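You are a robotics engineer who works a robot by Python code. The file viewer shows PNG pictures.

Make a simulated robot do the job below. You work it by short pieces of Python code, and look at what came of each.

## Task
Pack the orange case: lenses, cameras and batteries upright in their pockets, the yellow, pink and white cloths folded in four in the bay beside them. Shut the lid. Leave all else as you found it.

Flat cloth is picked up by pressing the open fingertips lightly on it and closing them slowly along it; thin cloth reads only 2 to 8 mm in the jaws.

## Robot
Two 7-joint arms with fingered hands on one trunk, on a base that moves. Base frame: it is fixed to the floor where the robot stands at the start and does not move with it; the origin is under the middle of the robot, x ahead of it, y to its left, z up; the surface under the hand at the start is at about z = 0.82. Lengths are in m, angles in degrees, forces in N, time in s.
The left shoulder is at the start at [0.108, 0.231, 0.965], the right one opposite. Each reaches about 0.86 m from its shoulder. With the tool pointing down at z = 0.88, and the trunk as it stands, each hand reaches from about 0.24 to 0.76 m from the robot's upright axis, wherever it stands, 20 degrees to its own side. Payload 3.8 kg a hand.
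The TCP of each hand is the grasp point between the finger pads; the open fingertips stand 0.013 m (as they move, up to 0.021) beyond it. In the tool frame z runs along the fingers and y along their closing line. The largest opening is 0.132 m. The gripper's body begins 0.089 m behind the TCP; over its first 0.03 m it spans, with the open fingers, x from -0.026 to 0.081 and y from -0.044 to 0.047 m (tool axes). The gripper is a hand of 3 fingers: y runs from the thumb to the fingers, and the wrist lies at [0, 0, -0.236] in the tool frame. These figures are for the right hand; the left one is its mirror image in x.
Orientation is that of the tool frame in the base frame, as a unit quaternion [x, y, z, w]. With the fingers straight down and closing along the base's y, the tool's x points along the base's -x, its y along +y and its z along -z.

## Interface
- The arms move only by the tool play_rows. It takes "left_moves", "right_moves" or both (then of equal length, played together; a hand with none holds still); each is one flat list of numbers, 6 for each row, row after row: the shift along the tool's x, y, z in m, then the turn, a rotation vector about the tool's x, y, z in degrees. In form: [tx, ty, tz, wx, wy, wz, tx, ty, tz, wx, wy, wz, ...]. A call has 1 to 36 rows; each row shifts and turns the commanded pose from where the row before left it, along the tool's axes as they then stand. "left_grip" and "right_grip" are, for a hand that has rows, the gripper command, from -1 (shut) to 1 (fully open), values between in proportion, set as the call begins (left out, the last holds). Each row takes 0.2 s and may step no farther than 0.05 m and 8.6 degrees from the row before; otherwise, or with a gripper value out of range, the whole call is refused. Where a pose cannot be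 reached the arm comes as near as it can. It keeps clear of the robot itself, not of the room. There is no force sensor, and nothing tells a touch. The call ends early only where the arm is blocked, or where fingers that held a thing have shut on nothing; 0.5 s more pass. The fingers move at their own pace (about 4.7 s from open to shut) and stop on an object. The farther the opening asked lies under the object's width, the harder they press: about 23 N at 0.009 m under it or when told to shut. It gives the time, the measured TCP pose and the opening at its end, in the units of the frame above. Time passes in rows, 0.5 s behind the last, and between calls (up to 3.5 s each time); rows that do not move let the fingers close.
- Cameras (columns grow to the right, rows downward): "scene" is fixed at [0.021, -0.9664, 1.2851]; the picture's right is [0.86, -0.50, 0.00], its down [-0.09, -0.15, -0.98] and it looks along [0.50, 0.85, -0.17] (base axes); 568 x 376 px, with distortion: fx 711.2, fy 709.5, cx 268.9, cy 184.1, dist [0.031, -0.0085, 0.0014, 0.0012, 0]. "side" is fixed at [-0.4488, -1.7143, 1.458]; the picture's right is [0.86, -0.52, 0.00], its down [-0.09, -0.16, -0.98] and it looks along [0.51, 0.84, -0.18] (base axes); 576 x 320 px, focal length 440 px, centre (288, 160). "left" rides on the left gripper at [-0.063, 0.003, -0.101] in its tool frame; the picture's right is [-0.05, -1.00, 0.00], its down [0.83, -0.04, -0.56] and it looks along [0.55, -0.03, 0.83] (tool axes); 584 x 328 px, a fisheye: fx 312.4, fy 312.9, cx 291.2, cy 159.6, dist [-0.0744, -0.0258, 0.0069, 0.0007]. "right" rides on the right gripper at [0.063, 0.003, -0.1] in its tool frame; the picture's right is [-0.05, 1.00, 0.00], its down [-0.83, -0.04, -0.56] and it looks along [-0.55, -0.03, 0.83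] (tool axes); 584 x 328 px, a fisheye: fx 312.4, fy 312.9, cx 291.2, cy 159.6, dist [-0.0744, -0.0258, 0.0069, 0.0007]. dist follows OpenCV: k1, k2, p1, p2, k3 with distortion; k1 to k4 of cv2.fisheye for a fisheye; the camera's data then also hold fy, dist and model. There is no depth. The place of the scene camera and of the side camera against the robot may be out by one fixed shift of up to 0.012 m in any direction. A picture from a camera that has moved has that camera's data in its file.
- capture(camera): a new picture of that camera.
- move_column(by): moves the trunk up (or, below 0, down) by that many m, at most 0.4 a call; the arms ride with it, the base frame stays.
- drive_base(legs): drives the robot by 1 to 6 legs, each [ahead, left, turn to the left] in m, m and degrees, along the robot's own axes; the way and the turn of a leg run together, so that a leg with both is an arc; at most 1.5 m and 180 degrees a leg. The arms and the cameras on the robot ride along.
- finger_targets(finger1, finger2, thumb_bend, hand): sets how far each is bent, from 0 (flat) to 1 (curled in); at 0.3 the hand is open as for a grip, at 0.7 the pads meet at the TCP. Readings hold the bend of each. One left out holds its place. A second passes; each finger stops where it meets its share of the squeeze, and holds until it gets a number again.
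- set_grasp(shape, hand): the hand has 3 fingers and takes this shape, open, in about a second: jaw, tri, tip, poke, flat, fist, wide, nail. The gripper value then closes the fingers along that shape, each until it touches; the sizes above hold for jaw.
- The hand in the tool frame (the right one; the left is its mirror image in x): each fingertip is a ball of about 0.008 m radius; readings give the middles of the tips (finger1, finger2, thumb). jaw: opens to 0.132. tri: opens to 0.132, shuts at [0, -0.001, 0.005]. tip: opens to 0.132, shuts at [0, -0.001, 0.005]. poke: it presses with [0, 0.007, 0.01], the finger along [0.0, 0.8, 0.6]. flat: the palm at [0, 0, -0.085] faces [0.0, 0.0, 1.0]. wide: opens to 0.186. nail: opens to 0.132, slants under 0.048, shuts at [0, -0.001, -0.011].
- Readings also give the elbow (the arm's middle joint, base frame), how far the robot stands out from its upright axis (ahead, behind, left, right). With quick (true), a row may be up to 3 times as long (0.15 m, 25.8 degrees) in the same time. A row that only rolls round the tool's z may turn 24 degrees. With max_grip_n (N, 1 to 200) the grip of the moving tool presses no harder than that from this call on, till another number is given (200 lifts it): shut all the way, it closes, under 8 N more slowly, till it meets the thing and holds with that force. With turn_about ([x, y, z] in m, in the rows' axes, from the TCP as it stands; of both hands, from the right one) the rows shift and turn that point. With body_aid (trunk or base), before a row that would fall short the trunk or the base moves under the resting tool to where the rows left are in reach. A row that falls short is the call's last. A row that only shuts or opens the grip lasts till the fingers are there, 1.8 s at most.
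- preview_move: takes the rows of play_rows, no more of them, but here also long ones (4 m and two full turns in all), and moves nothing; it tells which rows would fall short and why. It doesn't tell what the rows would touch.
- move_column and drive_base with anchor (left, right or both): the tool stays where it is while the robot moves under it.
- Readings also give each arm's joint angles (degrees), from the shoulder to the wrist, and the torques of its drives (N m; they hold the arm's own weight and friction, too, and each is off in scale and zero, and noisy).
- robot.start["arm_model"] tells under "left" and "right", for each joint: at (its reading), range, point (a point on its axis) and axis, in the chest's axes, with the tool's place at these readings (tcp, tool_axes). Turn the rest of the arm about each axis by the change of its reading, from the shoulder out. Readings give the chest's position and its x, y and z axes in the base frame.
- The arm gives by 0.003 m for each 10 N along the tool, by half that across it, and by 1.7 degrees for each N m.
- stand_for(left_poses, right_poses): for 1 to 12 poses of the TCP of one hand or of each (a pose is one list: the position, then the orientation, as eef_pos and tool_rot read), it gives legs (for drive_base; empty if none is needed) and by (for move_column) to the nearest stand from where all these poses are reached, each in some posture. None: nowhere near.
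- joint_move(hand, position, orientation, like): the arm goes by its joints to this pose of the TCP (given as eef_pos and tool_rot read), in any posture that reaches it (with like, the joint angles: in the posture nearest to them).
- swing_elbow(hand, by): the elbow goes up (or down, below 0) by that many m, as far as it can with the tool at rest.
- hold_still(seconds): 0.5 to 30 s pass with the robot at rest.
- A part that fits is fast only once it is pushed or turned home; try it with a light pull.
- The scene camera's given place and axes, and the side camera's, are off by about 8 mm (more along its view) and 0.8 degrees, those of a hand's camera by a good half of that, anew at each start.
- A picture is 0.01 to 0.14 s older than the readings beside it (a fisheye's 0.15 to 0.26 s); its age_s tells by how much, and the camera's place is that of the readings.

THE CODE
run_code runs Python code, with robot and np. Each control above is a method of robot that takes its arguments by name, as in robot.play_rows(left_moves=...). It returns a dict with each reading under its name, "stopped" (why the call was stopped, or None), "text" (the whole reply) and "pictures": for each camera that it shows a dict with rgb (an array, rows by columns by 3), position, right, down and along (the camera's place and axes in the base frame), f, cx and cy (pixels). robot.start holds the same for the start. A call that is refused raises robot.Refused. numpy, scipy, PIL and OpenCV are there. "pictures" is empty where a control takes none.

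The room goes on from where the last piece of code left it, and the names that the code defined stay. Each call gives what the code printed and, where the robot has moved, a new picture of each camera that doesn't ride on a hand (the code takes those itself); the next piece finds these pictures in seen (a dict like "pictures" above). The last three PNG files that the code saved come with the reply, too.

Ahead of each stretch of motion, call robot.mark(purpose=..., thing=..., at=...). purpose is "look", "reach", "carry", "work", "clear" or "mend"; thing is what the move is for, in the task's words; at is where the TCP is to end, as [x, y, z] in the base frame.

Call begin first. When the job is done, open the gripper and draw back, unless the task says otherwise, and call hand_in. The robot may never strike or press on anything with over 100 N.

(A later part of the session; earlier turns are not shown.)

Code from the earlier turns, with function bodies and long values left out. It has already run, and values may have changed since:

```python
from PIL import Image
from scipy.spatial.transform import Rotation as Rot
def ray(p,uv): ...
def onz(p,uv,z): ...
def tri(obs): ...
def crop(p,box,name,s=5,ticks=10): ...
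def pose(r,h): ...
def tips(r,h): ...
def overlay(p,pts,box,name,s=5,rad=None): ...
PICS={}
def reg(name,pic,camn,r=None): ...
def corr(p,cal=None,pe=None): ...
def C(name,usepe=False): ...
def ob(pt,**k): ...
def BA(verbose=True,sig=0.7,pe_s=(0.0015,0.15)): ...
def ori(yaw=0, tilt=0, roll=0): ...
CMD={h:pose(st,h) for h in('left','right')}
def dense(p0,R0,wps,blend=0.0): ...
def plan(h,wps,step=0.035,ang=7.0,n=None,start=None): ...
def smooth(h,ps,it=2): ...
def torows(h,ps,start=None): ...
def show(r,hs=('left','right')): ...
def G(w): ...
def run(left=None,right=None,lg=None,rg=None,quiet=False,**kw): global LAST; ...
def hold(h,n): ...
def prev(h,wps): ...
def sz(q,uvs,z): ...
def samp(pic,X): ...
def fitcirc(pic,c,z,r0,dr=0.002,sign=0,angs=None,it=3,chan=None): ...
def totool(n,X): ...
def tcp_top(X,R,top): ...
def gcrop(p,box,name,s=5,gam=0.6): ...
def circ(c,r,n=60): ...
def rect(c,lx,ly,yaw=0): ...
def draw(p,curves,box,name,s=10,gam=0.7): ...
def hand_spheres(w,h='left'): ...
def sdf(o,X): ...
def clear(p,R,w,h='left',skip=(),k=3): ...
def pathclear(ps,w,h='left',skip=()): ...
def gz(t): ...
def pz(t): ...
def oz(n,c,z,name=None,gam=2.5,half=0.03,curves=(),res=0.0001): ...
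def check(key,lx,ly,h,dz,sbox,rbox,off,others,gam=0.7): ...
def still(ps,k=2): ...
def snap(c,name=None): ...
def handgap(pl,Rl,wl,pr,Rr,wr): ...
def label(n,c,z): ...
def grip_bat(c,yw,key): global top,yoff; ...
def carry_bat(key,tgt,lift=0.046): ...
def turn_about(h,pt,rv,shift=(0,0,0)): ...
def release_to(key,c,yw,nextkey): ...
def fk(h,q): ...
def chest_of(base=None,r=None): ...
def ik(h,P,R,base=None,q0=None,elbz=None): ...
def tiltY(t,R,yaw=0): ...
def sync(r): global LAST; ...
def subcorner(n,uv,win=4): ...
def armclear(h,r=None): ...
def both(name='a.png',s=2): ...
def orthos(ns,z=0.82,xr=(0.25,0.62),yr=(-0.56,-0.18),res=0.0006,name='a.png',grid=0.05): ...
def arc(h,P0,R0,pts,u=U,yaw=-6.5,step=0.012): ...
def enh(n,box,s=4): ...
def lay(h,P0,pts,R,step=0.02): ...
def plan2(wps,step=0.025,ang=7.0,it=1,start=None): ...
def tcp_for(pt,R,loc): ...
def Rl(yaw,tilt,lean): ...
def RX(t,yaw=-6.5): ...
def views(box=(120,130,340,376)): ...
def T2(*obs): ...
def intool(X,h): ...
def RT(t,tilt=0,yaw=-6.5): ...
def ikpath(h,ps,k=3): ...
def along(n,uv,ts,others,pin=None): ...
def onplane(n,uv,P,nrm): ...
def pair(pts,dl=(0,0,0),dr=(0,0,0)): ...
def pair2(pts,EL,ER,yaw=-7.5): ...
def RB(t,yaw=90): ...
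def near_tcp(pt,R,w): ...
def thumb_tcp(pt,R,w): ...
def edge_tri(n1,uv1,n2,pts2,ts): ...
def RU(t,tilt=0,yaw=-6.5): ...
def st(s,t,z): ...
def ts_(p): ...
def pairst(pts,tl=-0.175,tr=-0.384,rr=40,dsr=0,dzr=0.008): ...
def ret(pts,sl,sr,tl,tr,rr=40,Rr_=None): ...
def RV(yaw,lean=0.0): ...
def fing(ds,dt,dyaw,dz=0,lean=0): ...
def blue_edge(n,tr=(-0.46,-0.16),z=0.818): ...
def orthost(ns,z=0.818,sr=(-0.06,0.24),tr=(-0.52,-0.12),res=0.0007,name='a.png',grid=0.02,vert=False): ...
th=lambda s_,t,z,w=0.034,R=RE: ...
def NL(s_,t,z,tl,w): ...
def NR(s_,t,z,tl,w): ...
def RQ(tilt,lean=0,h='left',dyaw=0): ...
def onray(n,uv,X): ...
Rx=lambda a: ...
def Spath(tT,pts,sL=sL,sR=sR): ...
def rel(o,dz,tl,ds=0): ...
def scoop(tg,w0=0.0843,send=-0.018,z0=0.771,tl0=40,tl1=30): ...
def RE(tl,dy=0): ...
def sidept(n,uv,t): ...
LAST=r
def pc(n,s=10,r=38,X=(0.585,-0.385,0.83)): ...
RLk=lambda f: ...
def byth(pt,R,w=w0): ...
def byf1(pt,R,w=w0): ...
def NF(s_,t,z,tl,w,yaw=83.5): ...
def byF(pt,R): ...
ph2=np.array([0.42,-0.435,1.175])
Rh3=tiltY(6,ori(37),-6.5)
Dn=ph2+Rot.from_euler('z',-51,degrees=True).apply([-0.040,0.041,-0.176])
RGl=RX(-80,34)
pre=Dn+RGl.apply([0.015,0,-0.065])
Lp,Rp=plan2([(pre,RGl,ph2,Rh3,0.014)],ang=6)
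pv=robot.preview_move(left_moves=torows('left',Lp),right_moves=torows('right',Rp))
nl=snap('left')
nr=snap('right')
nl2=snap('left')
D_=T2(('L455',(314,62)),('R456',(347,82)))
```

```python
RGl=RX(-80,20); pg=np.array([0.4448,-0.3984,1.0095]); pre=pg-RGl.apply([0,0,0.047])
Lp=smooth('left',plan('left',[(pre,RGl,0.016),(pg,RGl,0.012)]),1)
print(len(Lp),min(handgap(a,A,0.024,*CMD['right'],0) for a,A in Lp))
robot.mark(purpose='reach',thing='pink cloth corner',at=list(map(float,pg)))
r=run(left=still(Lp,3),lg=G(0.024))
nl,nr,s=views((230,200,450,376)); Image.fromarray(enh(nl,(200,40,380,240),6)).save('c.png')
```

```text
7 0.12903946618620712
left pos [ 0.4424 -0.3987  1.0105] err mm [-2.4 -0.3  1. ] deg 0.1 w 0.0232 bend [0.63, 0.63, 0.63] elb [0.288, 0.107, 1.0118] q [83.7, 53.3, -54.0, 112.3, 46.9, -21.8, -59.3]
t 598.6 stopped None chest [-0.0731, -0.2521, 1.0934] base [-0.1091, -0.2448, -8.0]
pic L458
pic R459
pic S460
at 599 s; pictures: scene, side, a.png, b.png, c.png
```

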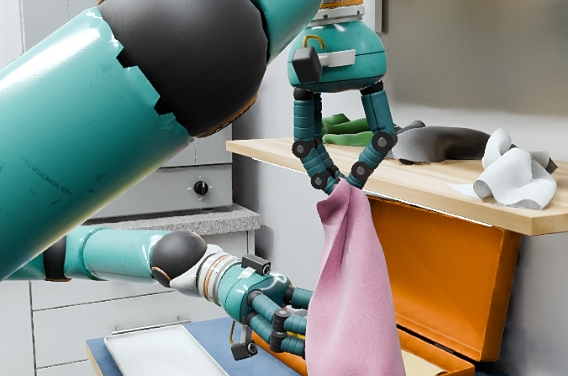

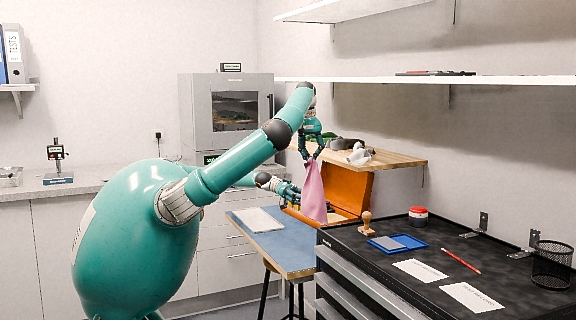

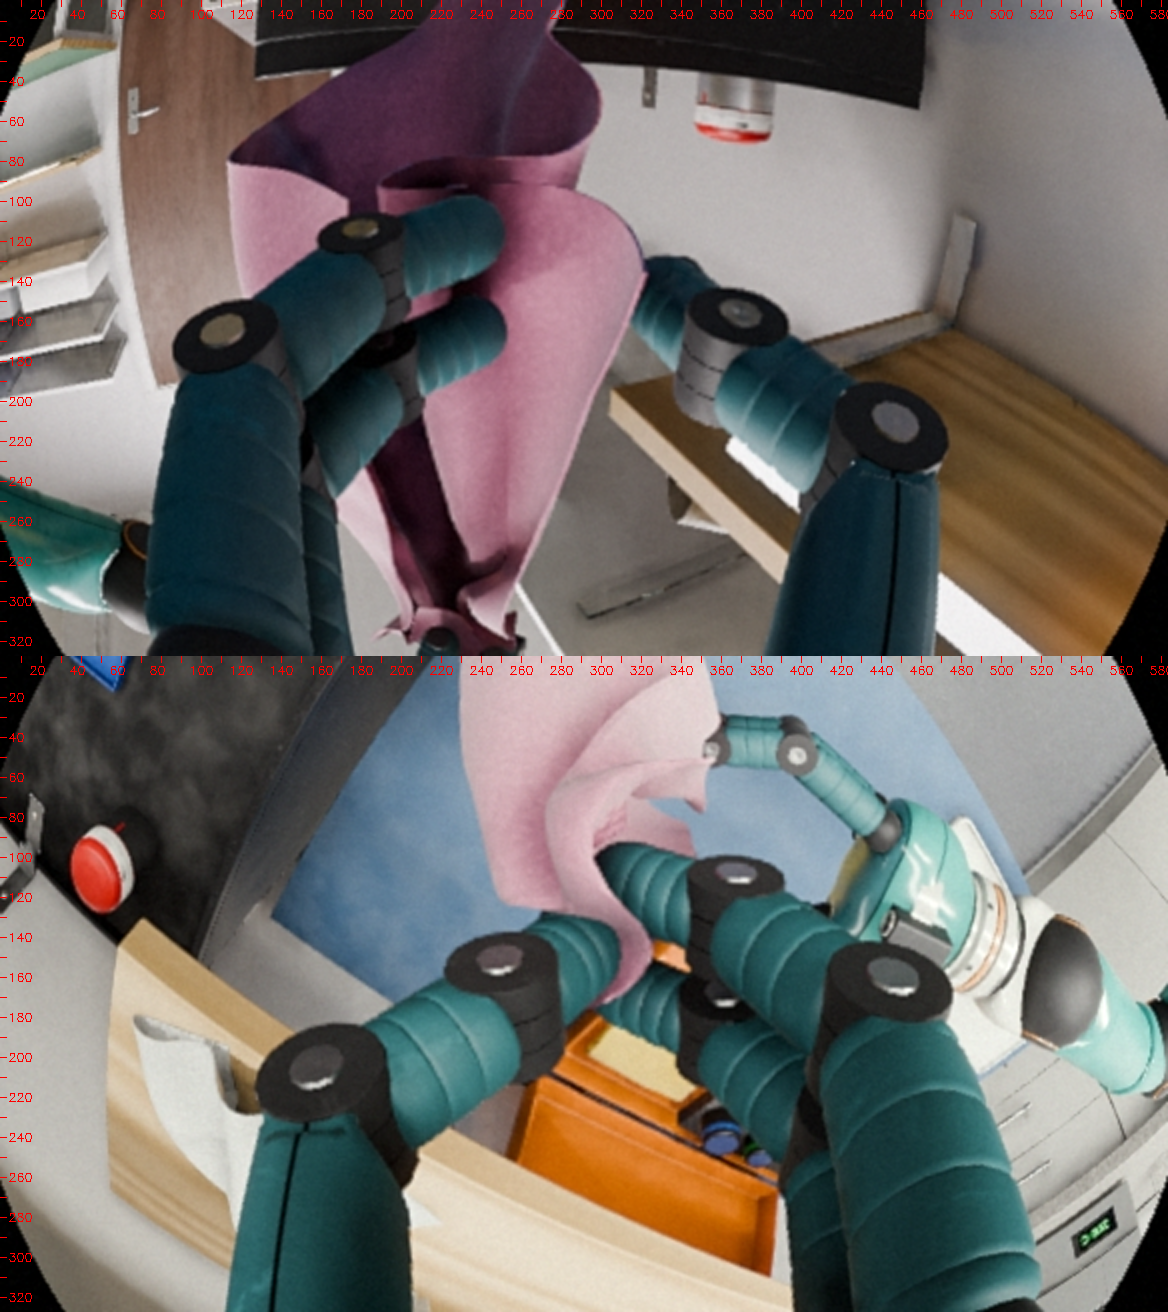

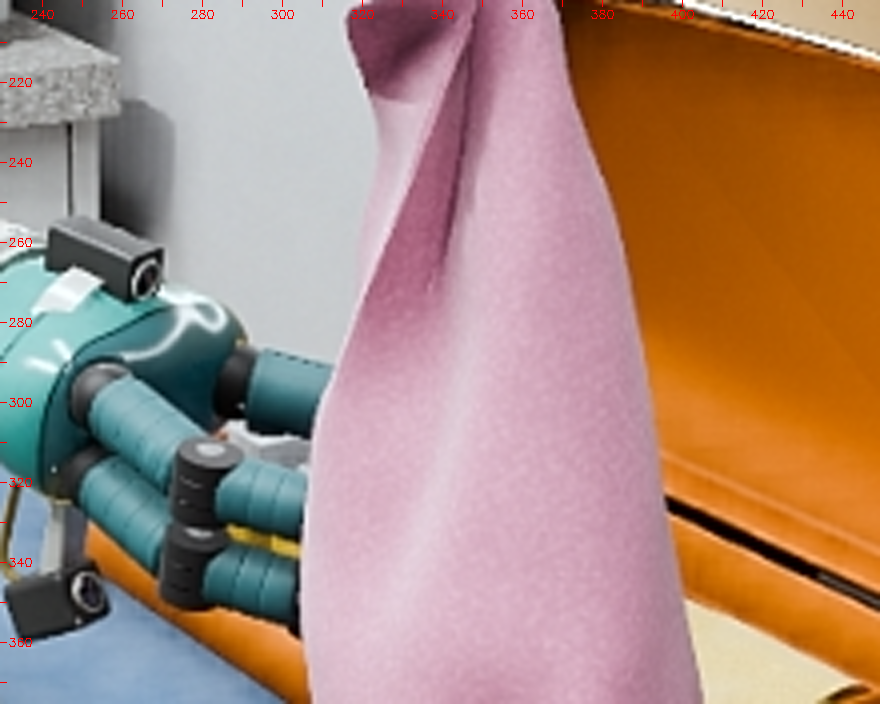

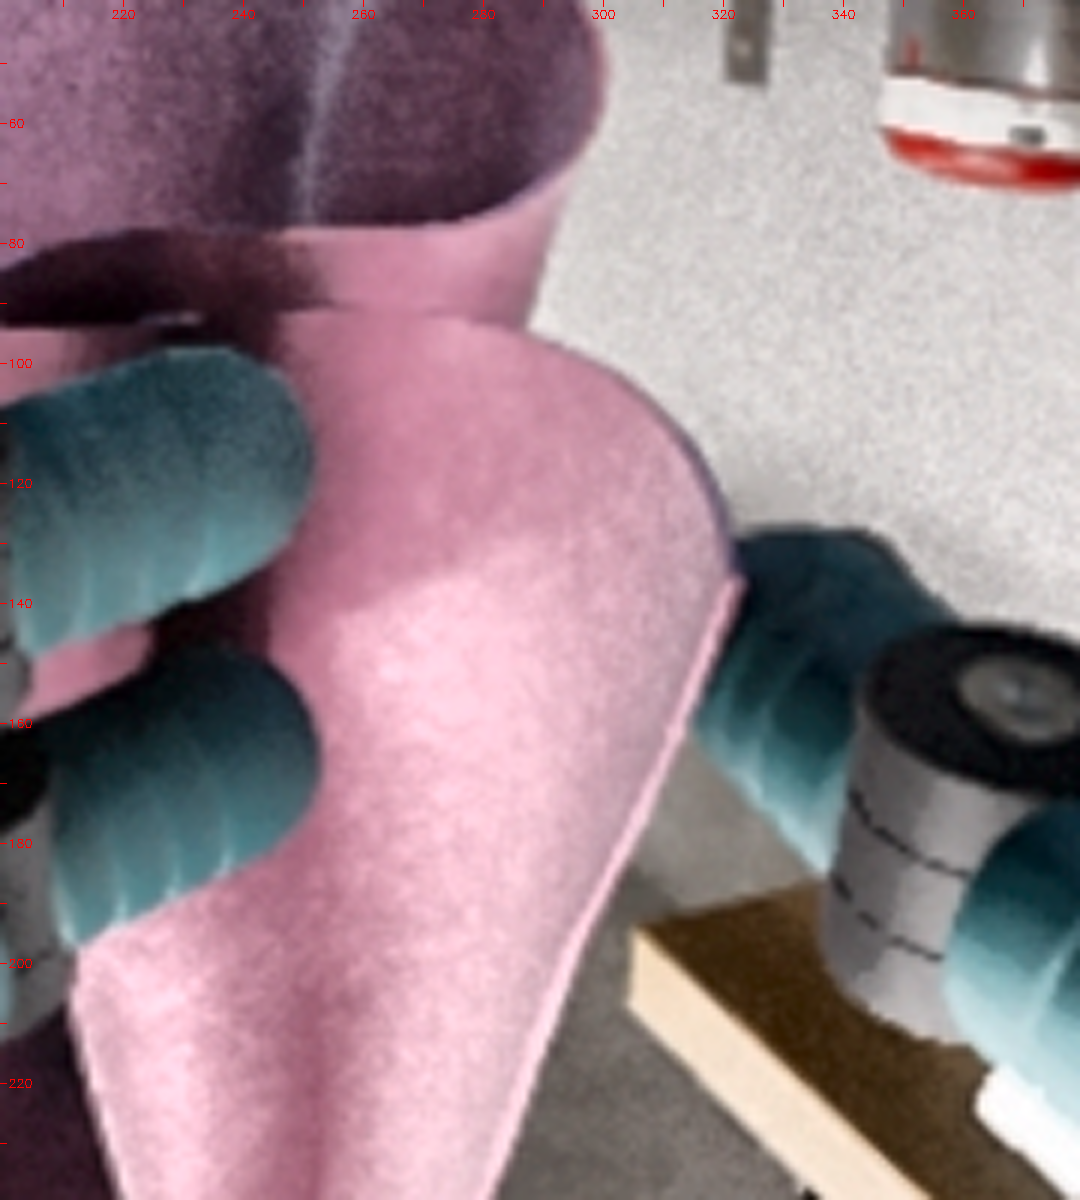

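```python
X=T2(('L458',(323,136)),('R459',(345.5,84))); print(intool(X,'left'))
X=T2(('L458',(323,136)),('L455',(314,62))); print(intool(X,'left'))
o,d=ray(C('L458'),(323,136))
for t in (0.09,0.1,0.11,0.12): print(intool(o+d[0]*t,'left'))
for uv in [(310,106),(285,95),(260,92)]:
    o,d=ray(C('L458'),uv); k=(0.993-o[2])/d[0][2]; print(uv,intool(o+d[0]*k,'left'))
Image.fromarray(enh('R459',(290,10,400,120),8)).save('b.png')
```

```text
[ 0.447  -0.3727  0.9966] [0.0005, 0.0005]
[-0.0176 -0.0132 -0.0201]
[ 0.4523 -0.3845  1.0003] [0.0015, 0.0015]
[-0.0118 -0.0142 -0.0081]
[-0.0208 -0.0128 -0.0263]
[-0.0159 -0.014  -0.0176]
[-0.0111 -0.0152 -0.0089]
[-0.0063 -0.0165 -0.0003]
(310, 106) [-0.0173 -0.0108  0.0025]
(285, 95) [-0.0143 -0.0012  0.0201]
(260, 92) [-0.0134  0.0099  0.0247]
at 599 s; pictures: b.png
```

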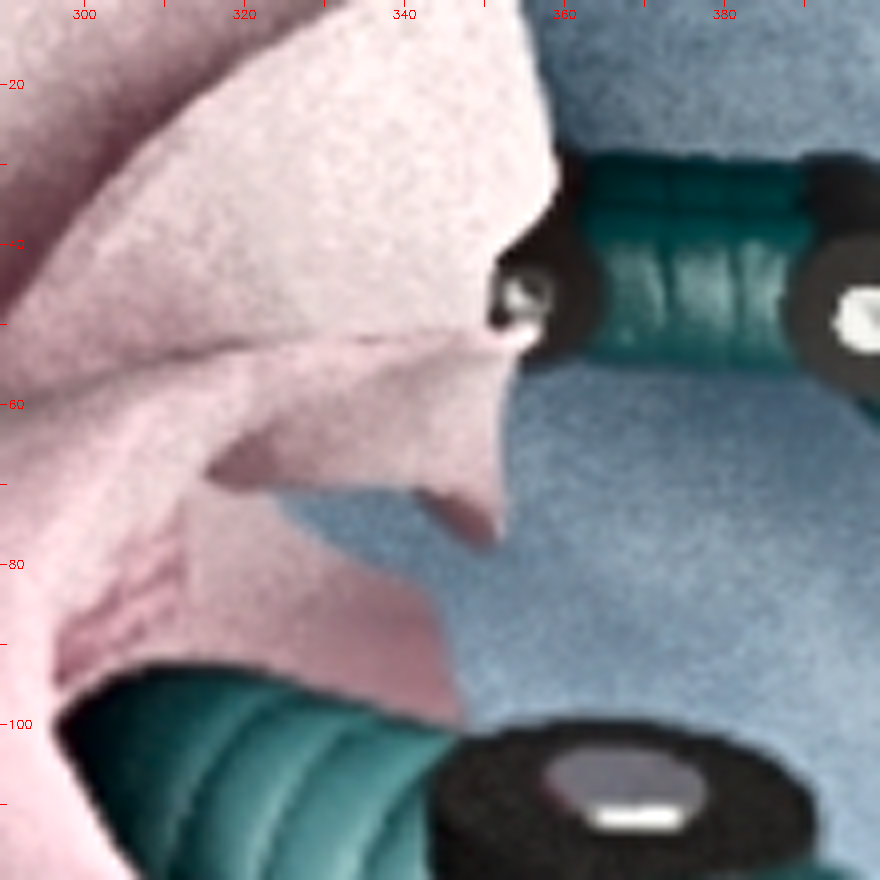

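```python
pg2=pg+RGl.apply([-0.001,-0.006,0.004])
Lp=plan('left',[(pg2,RGl)],n=3)
r=run(left=still(Lp,3),lg=-1); print(r['left_fingertips'])
nl,nr,s=views((230,200,450,376))
```

```text
left pos [ 0.4495 -0.3996  1.0084] err mm [-2.2  0.3  0.6] deg 0.1 w 0.0 bend [0.72, 0.71, 0.7] elb [0.2899, 0.1051, 1.016] q [84.6, 53.4, -55.2, 110.6, 48.2, -20.3, -60.2]
t 600.6 stopped None chest [-0.0731, -0.2521, 1.0934] base [-0.1091, -0.2449, -8.0]
[[-0.0115, 0.0025, 0.0048], [0.0117, 0.003, 0.0061], [0.0003, -0.0051, 0.0037]]
pic L461
pic R462
pic S463
at 601 s; pictures: scene, side, a.png, b.png
```

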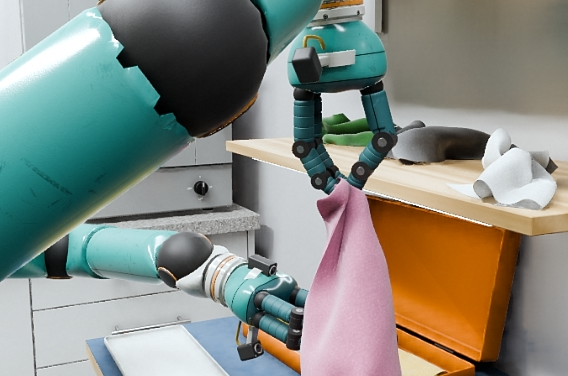

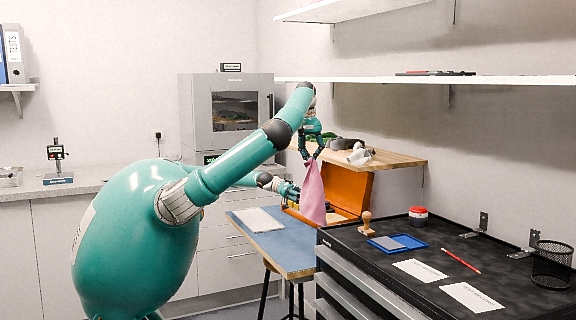

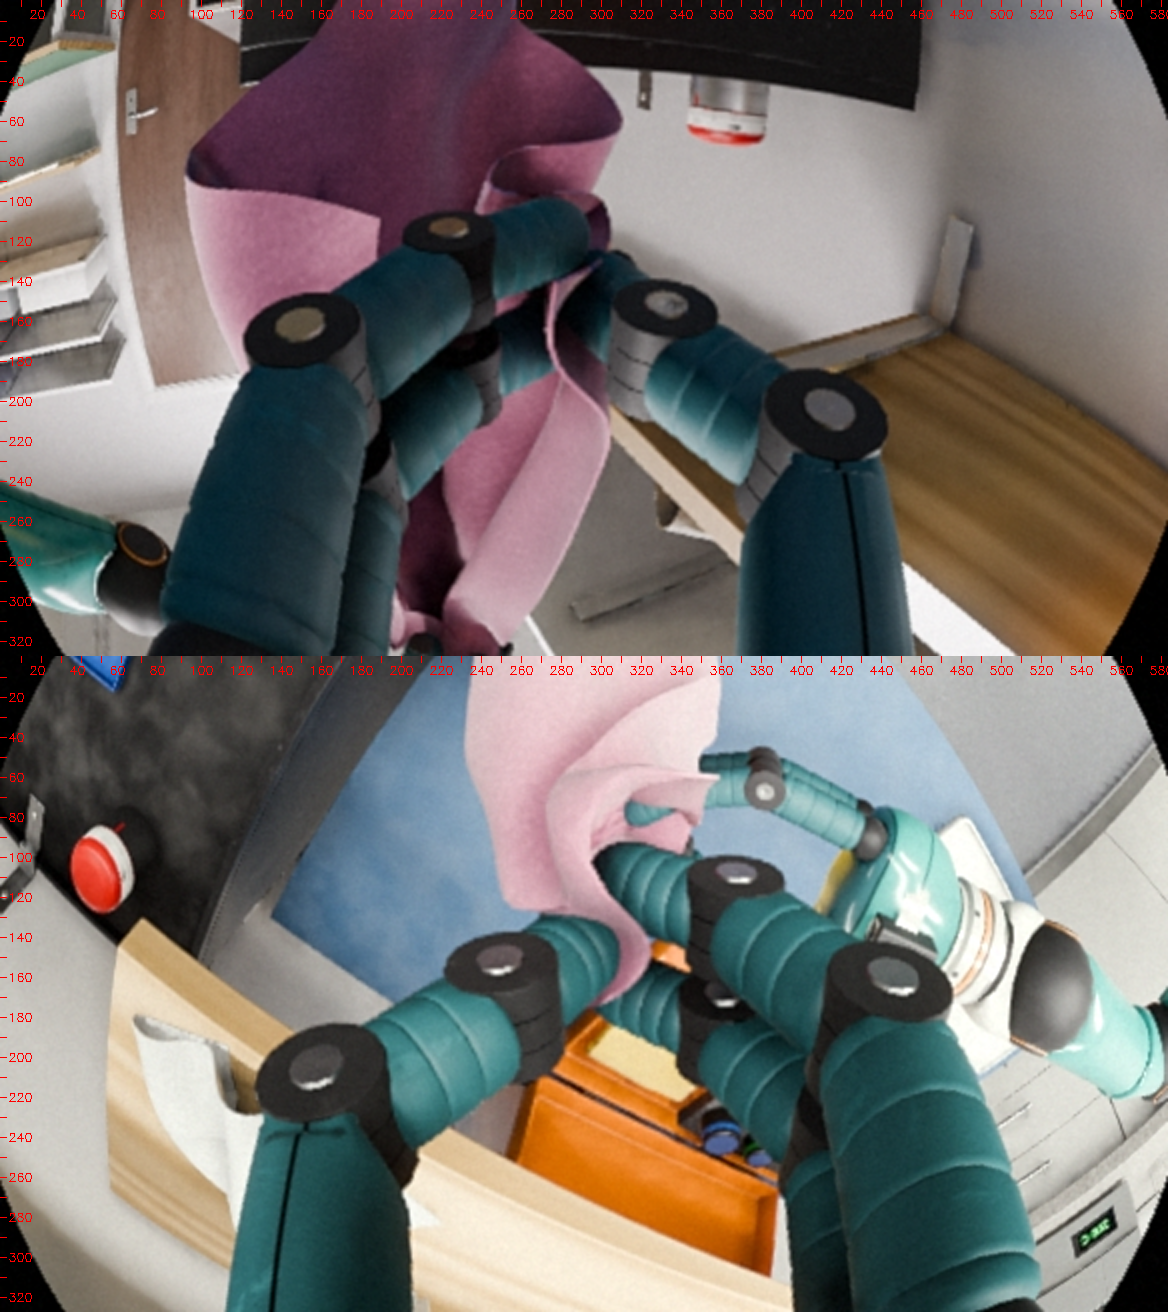

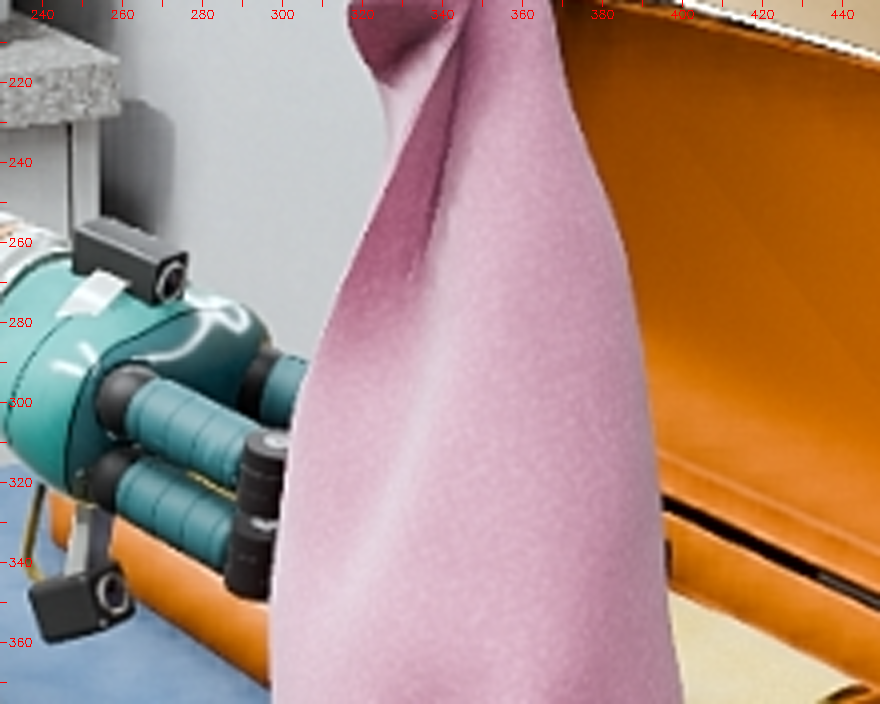

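```python
wps=[((0.432,-0.32,1.075),RX(-58,18),(0.42,-0.45,1.15),RQ(8,6,'right',26),0.024),
     ((0.40,-0.28,1.155),RX(-33,24),(0.41,-0.425,1.08),RQ(22,6,'right',0),0.024)]
Lp,Rp=plan2(wps,ang=7.5)
print(len(Lp),[(round(float(np.linalg.norm(a-b)),3),round(handgap(a,A,0,b,B,0),3)) for (a,A),(b,B) in zip(Lp,Rp)],pathclear(Lp,0,'left'),pathclear(Rp,0,'right'))
pv=robot.preview_move(left_moves=torows('left',Lp),right_moves=torows('right',Rp)); print(pv['text'][:200])
RG=RU(82,0,-20)
wps2=[((0.39,-0.26,1.18),tiltY(6,RX(-15,40),-6.5),(0.395,-0.43,1.05),tiltY(4,Rot.from_euler('x',45,degrees=True)*ori(-50),-6.5),0.02),
      ((0.38,-0.24,1.195),tiltY(5,ori(155),-6.5),(0.376,-0.39,1.02),RG,0.02)]
Lp2,Rp2=plan2(wps2,ang=8,start=[Lp[-1],Rp[-1]])
print(len(Lp2),[round(handgap(a,A,0,b,B,0.03),3) for (a,A),(b,B) in zip(Lp2,Rp2)],pathclear(Lp2,0,'left'),pathclear(Rp2,0.03,'right'))
print(ikpath('left',Lp+Lp2,4)); print(ikpath('right',Rp+Rp2,4))
```

```text
9 [(0.161, 0.119), (0.151, 0.109), (0.146, 0.103), (0.146, 0.103), (0.145, 0.098), (0.139, 0.089), (0.138, 0.083), (0.146, 0.083), (0.164, 0.09)] [('shelf', 95.8), ('table', 140.8), ('tray', 170.9), ('chest', 180.0)] [('shelf', 96.5), ('upper', 120.9), ('chest', 153.1), ('stamp', 177.5)]
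every row is in reach
left fingertips at the last pose, as now bent (base frame): [[0.393, -0.274, 1.145], [0.402, -0.293, 1.157], [0.402, -0.28, 1.153]]
right fingertips at the last pose, as now bent
16 [0.091, 0.099, 0.109, 0.119, 0.13, 0.142, 0.151, 0.158, 0.163, 0.169, 0.173, 0.177, 0.181, 0.186, 0.191, 0.196] [('shelf', 137.2), ('upper', 177.8), ('table', 322.1), ('chest', 328.1)] [('chest', 54.6), ('shelf', 89.2), ('stamp', 92.8), ('table', 159.7)]
[(3, [95, 64, -49, 113, 85, -43, -80], 0.0, [0.284, 0.138, 1.093]), (7, [116, 63, -49, 104, 101, -77, -76], 0.0, [0.289, 0.107, 1.182]), (11, [128, 59, -54, 97, 103, -93, -68], 0.0, [0.287, 0.073, 1.228]), (15, [135, 55, -58, 92, 104, -103, -60], 0.0, [0.282, 0.046, 1.256]), (19, [138, 52, -61, 86, 107, -109, -51], 0.0, [0.28, 0.028, 1.268]), (23, [140, 50, -64, 79, 110, -115, -42], 0.0, [0.277, 0.011, 1.278]), (24, [142, 49, -66, 77, 112, -115, -41], 0.0, [0.273, 0.009, 1.284])]
[(3, [143, 58, -84, 73, 117, -100, -71], 0.0, [0.17, -0.638, 1.281]), (7, [136, 66, -85, 87, 123, -83, -47], 0.0, [0.155, -0.684, 1.252]), (11, [131, 72, -86, 90, 133, -74, -30], 0.0, [0.142, -0.712, 1.227]), (15, [124, 78, -88, 93, 145, -65, -16], 0.0, [0.122, -0.739, 1.205]), (19, [111, 83, -83, 101, 160, -50, -8], 0.0, [0.099, -0.766, 1.168]), (23, [79, 83, -55, 113, 164, -32, 5], 0.0, [0.068, -0.79, 1.092]), (24, [71, 82, -48, 116, 164, -27, 9], 0.0, [0.06, -0.793, 1.072])]
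at 602 s; pictures: scene, side
```

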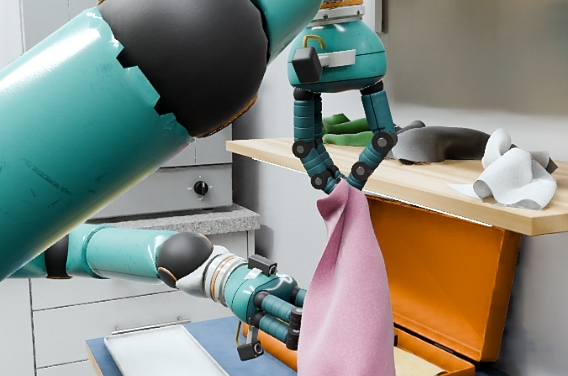

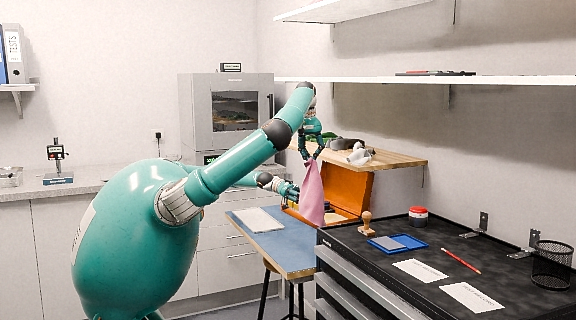

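```python
robot.mark(purpose='work',thing='pink cloth',at=list(map(float,Lp[-1][0])))
r=run(left=Lp,right=Rp,lg=-1,rg=-1)
nl0=snap('left'); s0=snap('scene')
Lp2=hold('left',2)+Lp2; Rp2=hold('right',2)+Rp2
pv=robot.preview_move(left_moves=torows('left',Lp2),right_moves=torows('right',Rp2)); print(pv['text'][:200])
if pv['text'].startswith('every row') and not r['stopped']:
    robot.mark(purpose='reach',thing='pink cloth corner',at=list(map(float,Rp2[-1][0])))
    r=run(left=still(Lp2,4),right=still(Rp2,4),lg=-1,rg=G(0.032))
    nl,nr,s=views((140,170,360,376))
Image.fromarray(np.vstack([crop(PICS[nl0],(0,0,568,328),None,2),crop(PICS[s0],(0,100,568,376),None,2)])).save('c.png')
```

```text
left pos [ 0.3976 -0.2813  1.1532] err mm [-2.4 -1.3 -1.8] deg 0.7 w 0.0 bend [0.72, 0.71, 0.71] elb [0.271, 0.1009, 1.237] q [130.8, 65.2, -63.9, 100.4, 110.4, -78.1, -77.4]
right pos [ 0.407  -0.4208  1.0837] err mm [-3.   4.2  3.7] deg 0.8 w 0.0 bend [0.7, 0.71, 0.7] elb [0.1488, -0.6969, 1.243] q [134.6, 68.9, -84.6, 91.6, 124.1, -77.5, -40.1]
t 604.1 stopped None chest [-0.073, -0.2522, 1.0929] base [-0.1091, -0.2449, -8.0]
pic L464
pic S465
every row is in reach
left fingertips at the last pose, as now bent (base frame): [[0.367, -0.236, 1.19], [0.388, -0.248, 1.19], [0.378, -0.24, 1.194]]
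right fingertips at the last pose, as now bent (
left pos [ 0.3783 -0.2396  1.1957] err mm [-1.7  0.4  0.7] deg 0.2 w 0.0 bend [0.71, 0.71, 0.73] elb [0.257, 0.0148, 1.3059] q [148.6, 51.3, -77.3, 77.1, 118.4, -109.6, -43.5]
right pos [ 0.3746 -0.3893  1.0205] err mm [-1.4  0.7  0.5] deg 0.4 w 0.0315 bend [0.6, 0.6, 0.61] elb [0.0588, -0.793, 1.0719] q [71.5, 82.3, -48.1, 116.6, 163.7, -26.1, 9.3]
t 609.8 stopped None chest [-0.0726, -0.2522, 1.0915] base [-0.1091, -0.2449, -8.0]
pic L466
pic R467
pic S468
at 610 s; pictures: scene, side, a.png, b.png, c.png
```

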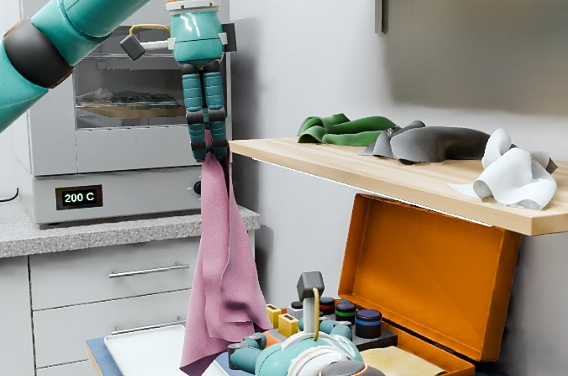

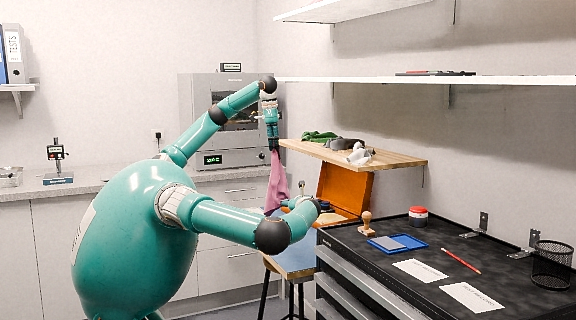

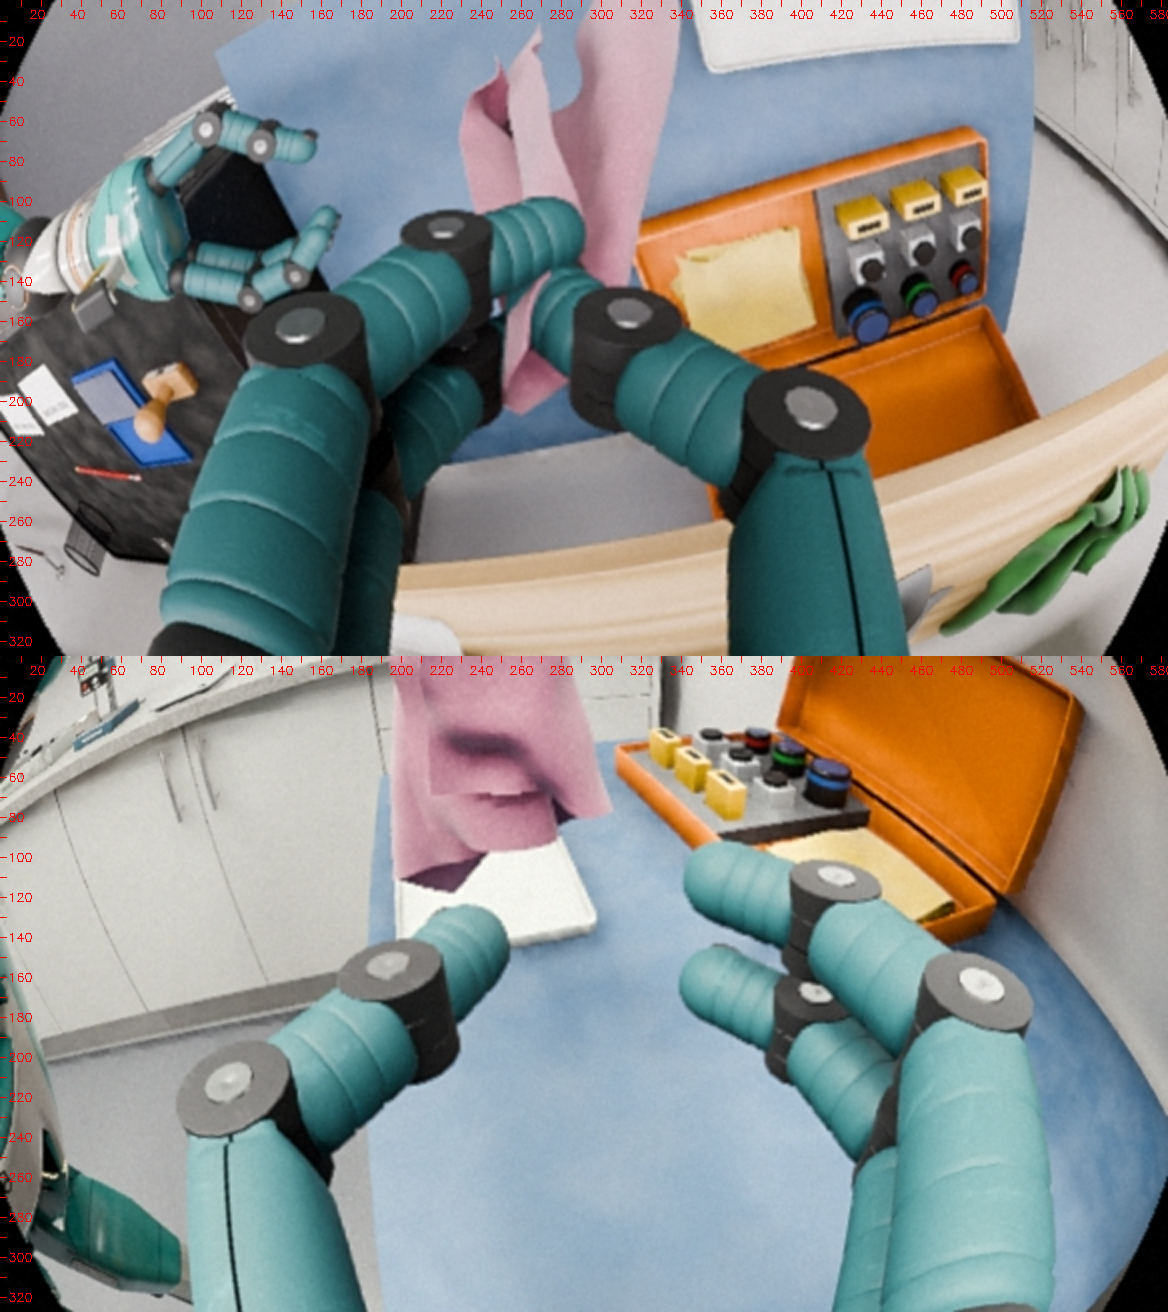

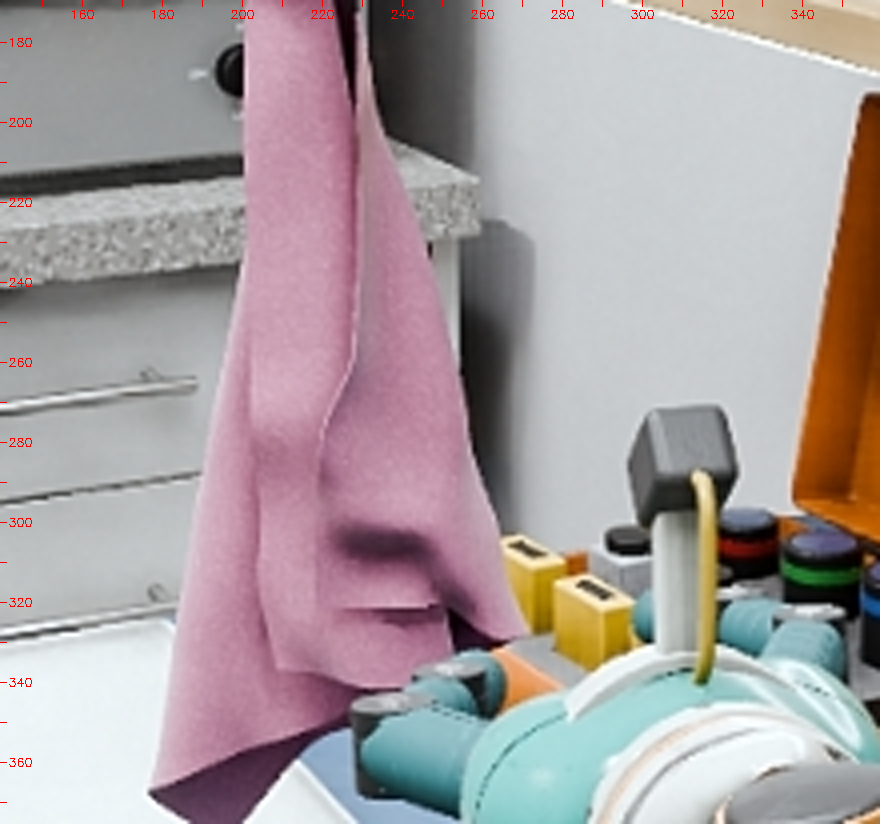

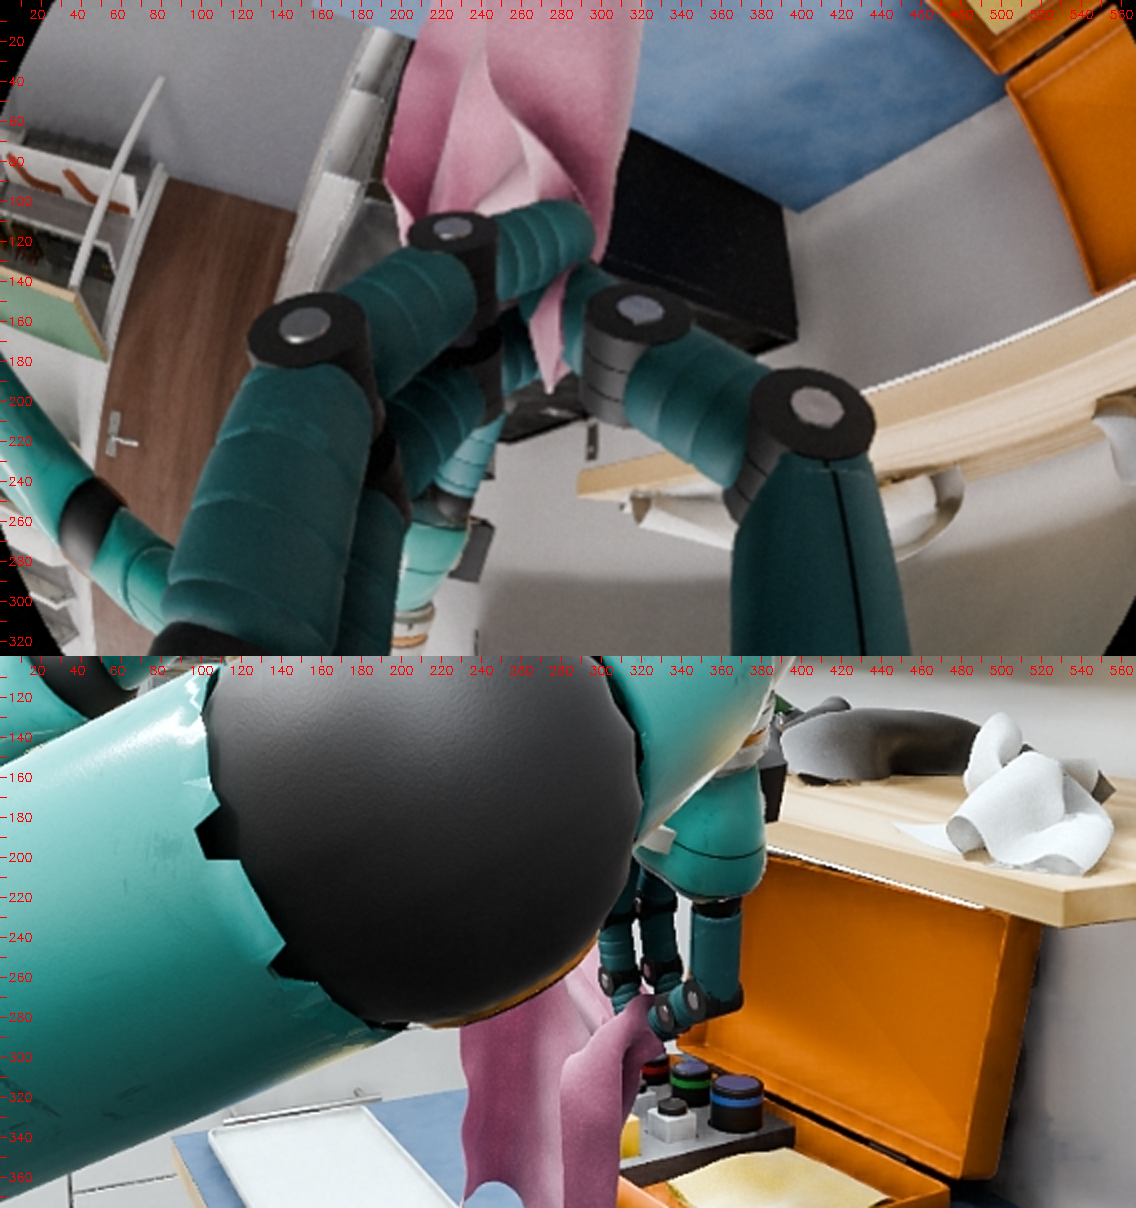

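```python
RL3=tiltY(5,ori(238),-6.5); RG=RU(82,0,-32); pL3=np.array([0.39,-0.232,1.195])
Lp,Rp=plan2([(pL3,RL3,(0.345,-0.365,1.025),RG,0.02)],ang=6.5)
pv=robot.preview_move(left_moves=torows('left',Lp),right_moves=torows('right',Rp)); print(len(Lp),pv['text'][:100],ik('right',*Rp[-1]),ik('left',*Lp[-1]))
if pv['text'].startswith('every row'):
    r=run(left=still(Lp,7),right=still(Rp,7),lg=-1)
    nl,nr,s=views((140,170,360,376))
    Image.fromarray(np.hstack([enh(nl,(220,0,340,110),8),enh(nr,(190,0,310,110),8)])).save('c.png')
```

```text
13 every row is in reach
left fingertips at the last pose, as now bent (base frame): [[0.386, -0.244, 1 (array([ 56.,  78., -30., 134.,  86., -14.,  87.]), 0.0, array([ 0.036, -0.797,  1.03 ])) (array([ 156.,   52.,  -91.,   75.,  125., -104.,   33.]), 0.0, array([0.236, 0.018, 1.329]))
left pos [ 0.3892 -0.2316  1.1957] err mm [-0.8  0.4  0.7] deg 0.2 w 0.0 bend [0.71, 0.72, 0.73] elb [0.2371, 0.019, 1.3289] q [155.4, 52.5, -90.7, 75.8, 124.4, -103.8, 33.6]
right pos [ 0.3439 -0.3646  1.0252] err mm [-1.1  0.4  0.2] deg 0.3 w 0.0315 bend [0.6, 0.6, 0.61] elb [0.0429, -0.8001, 1.1041] q [76.6, 88.7, -57.0, 135.0, 142.6, 1.0, 33.6]
t 615.6 stopped None chest [-0.0727, -0.2522, 1.092] base [-0.1091, -0.2449, -8.0]
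pic L469
pic R470
pic S471
at 616 s; pictures: scene, side, a.png, b.png, c.png
```

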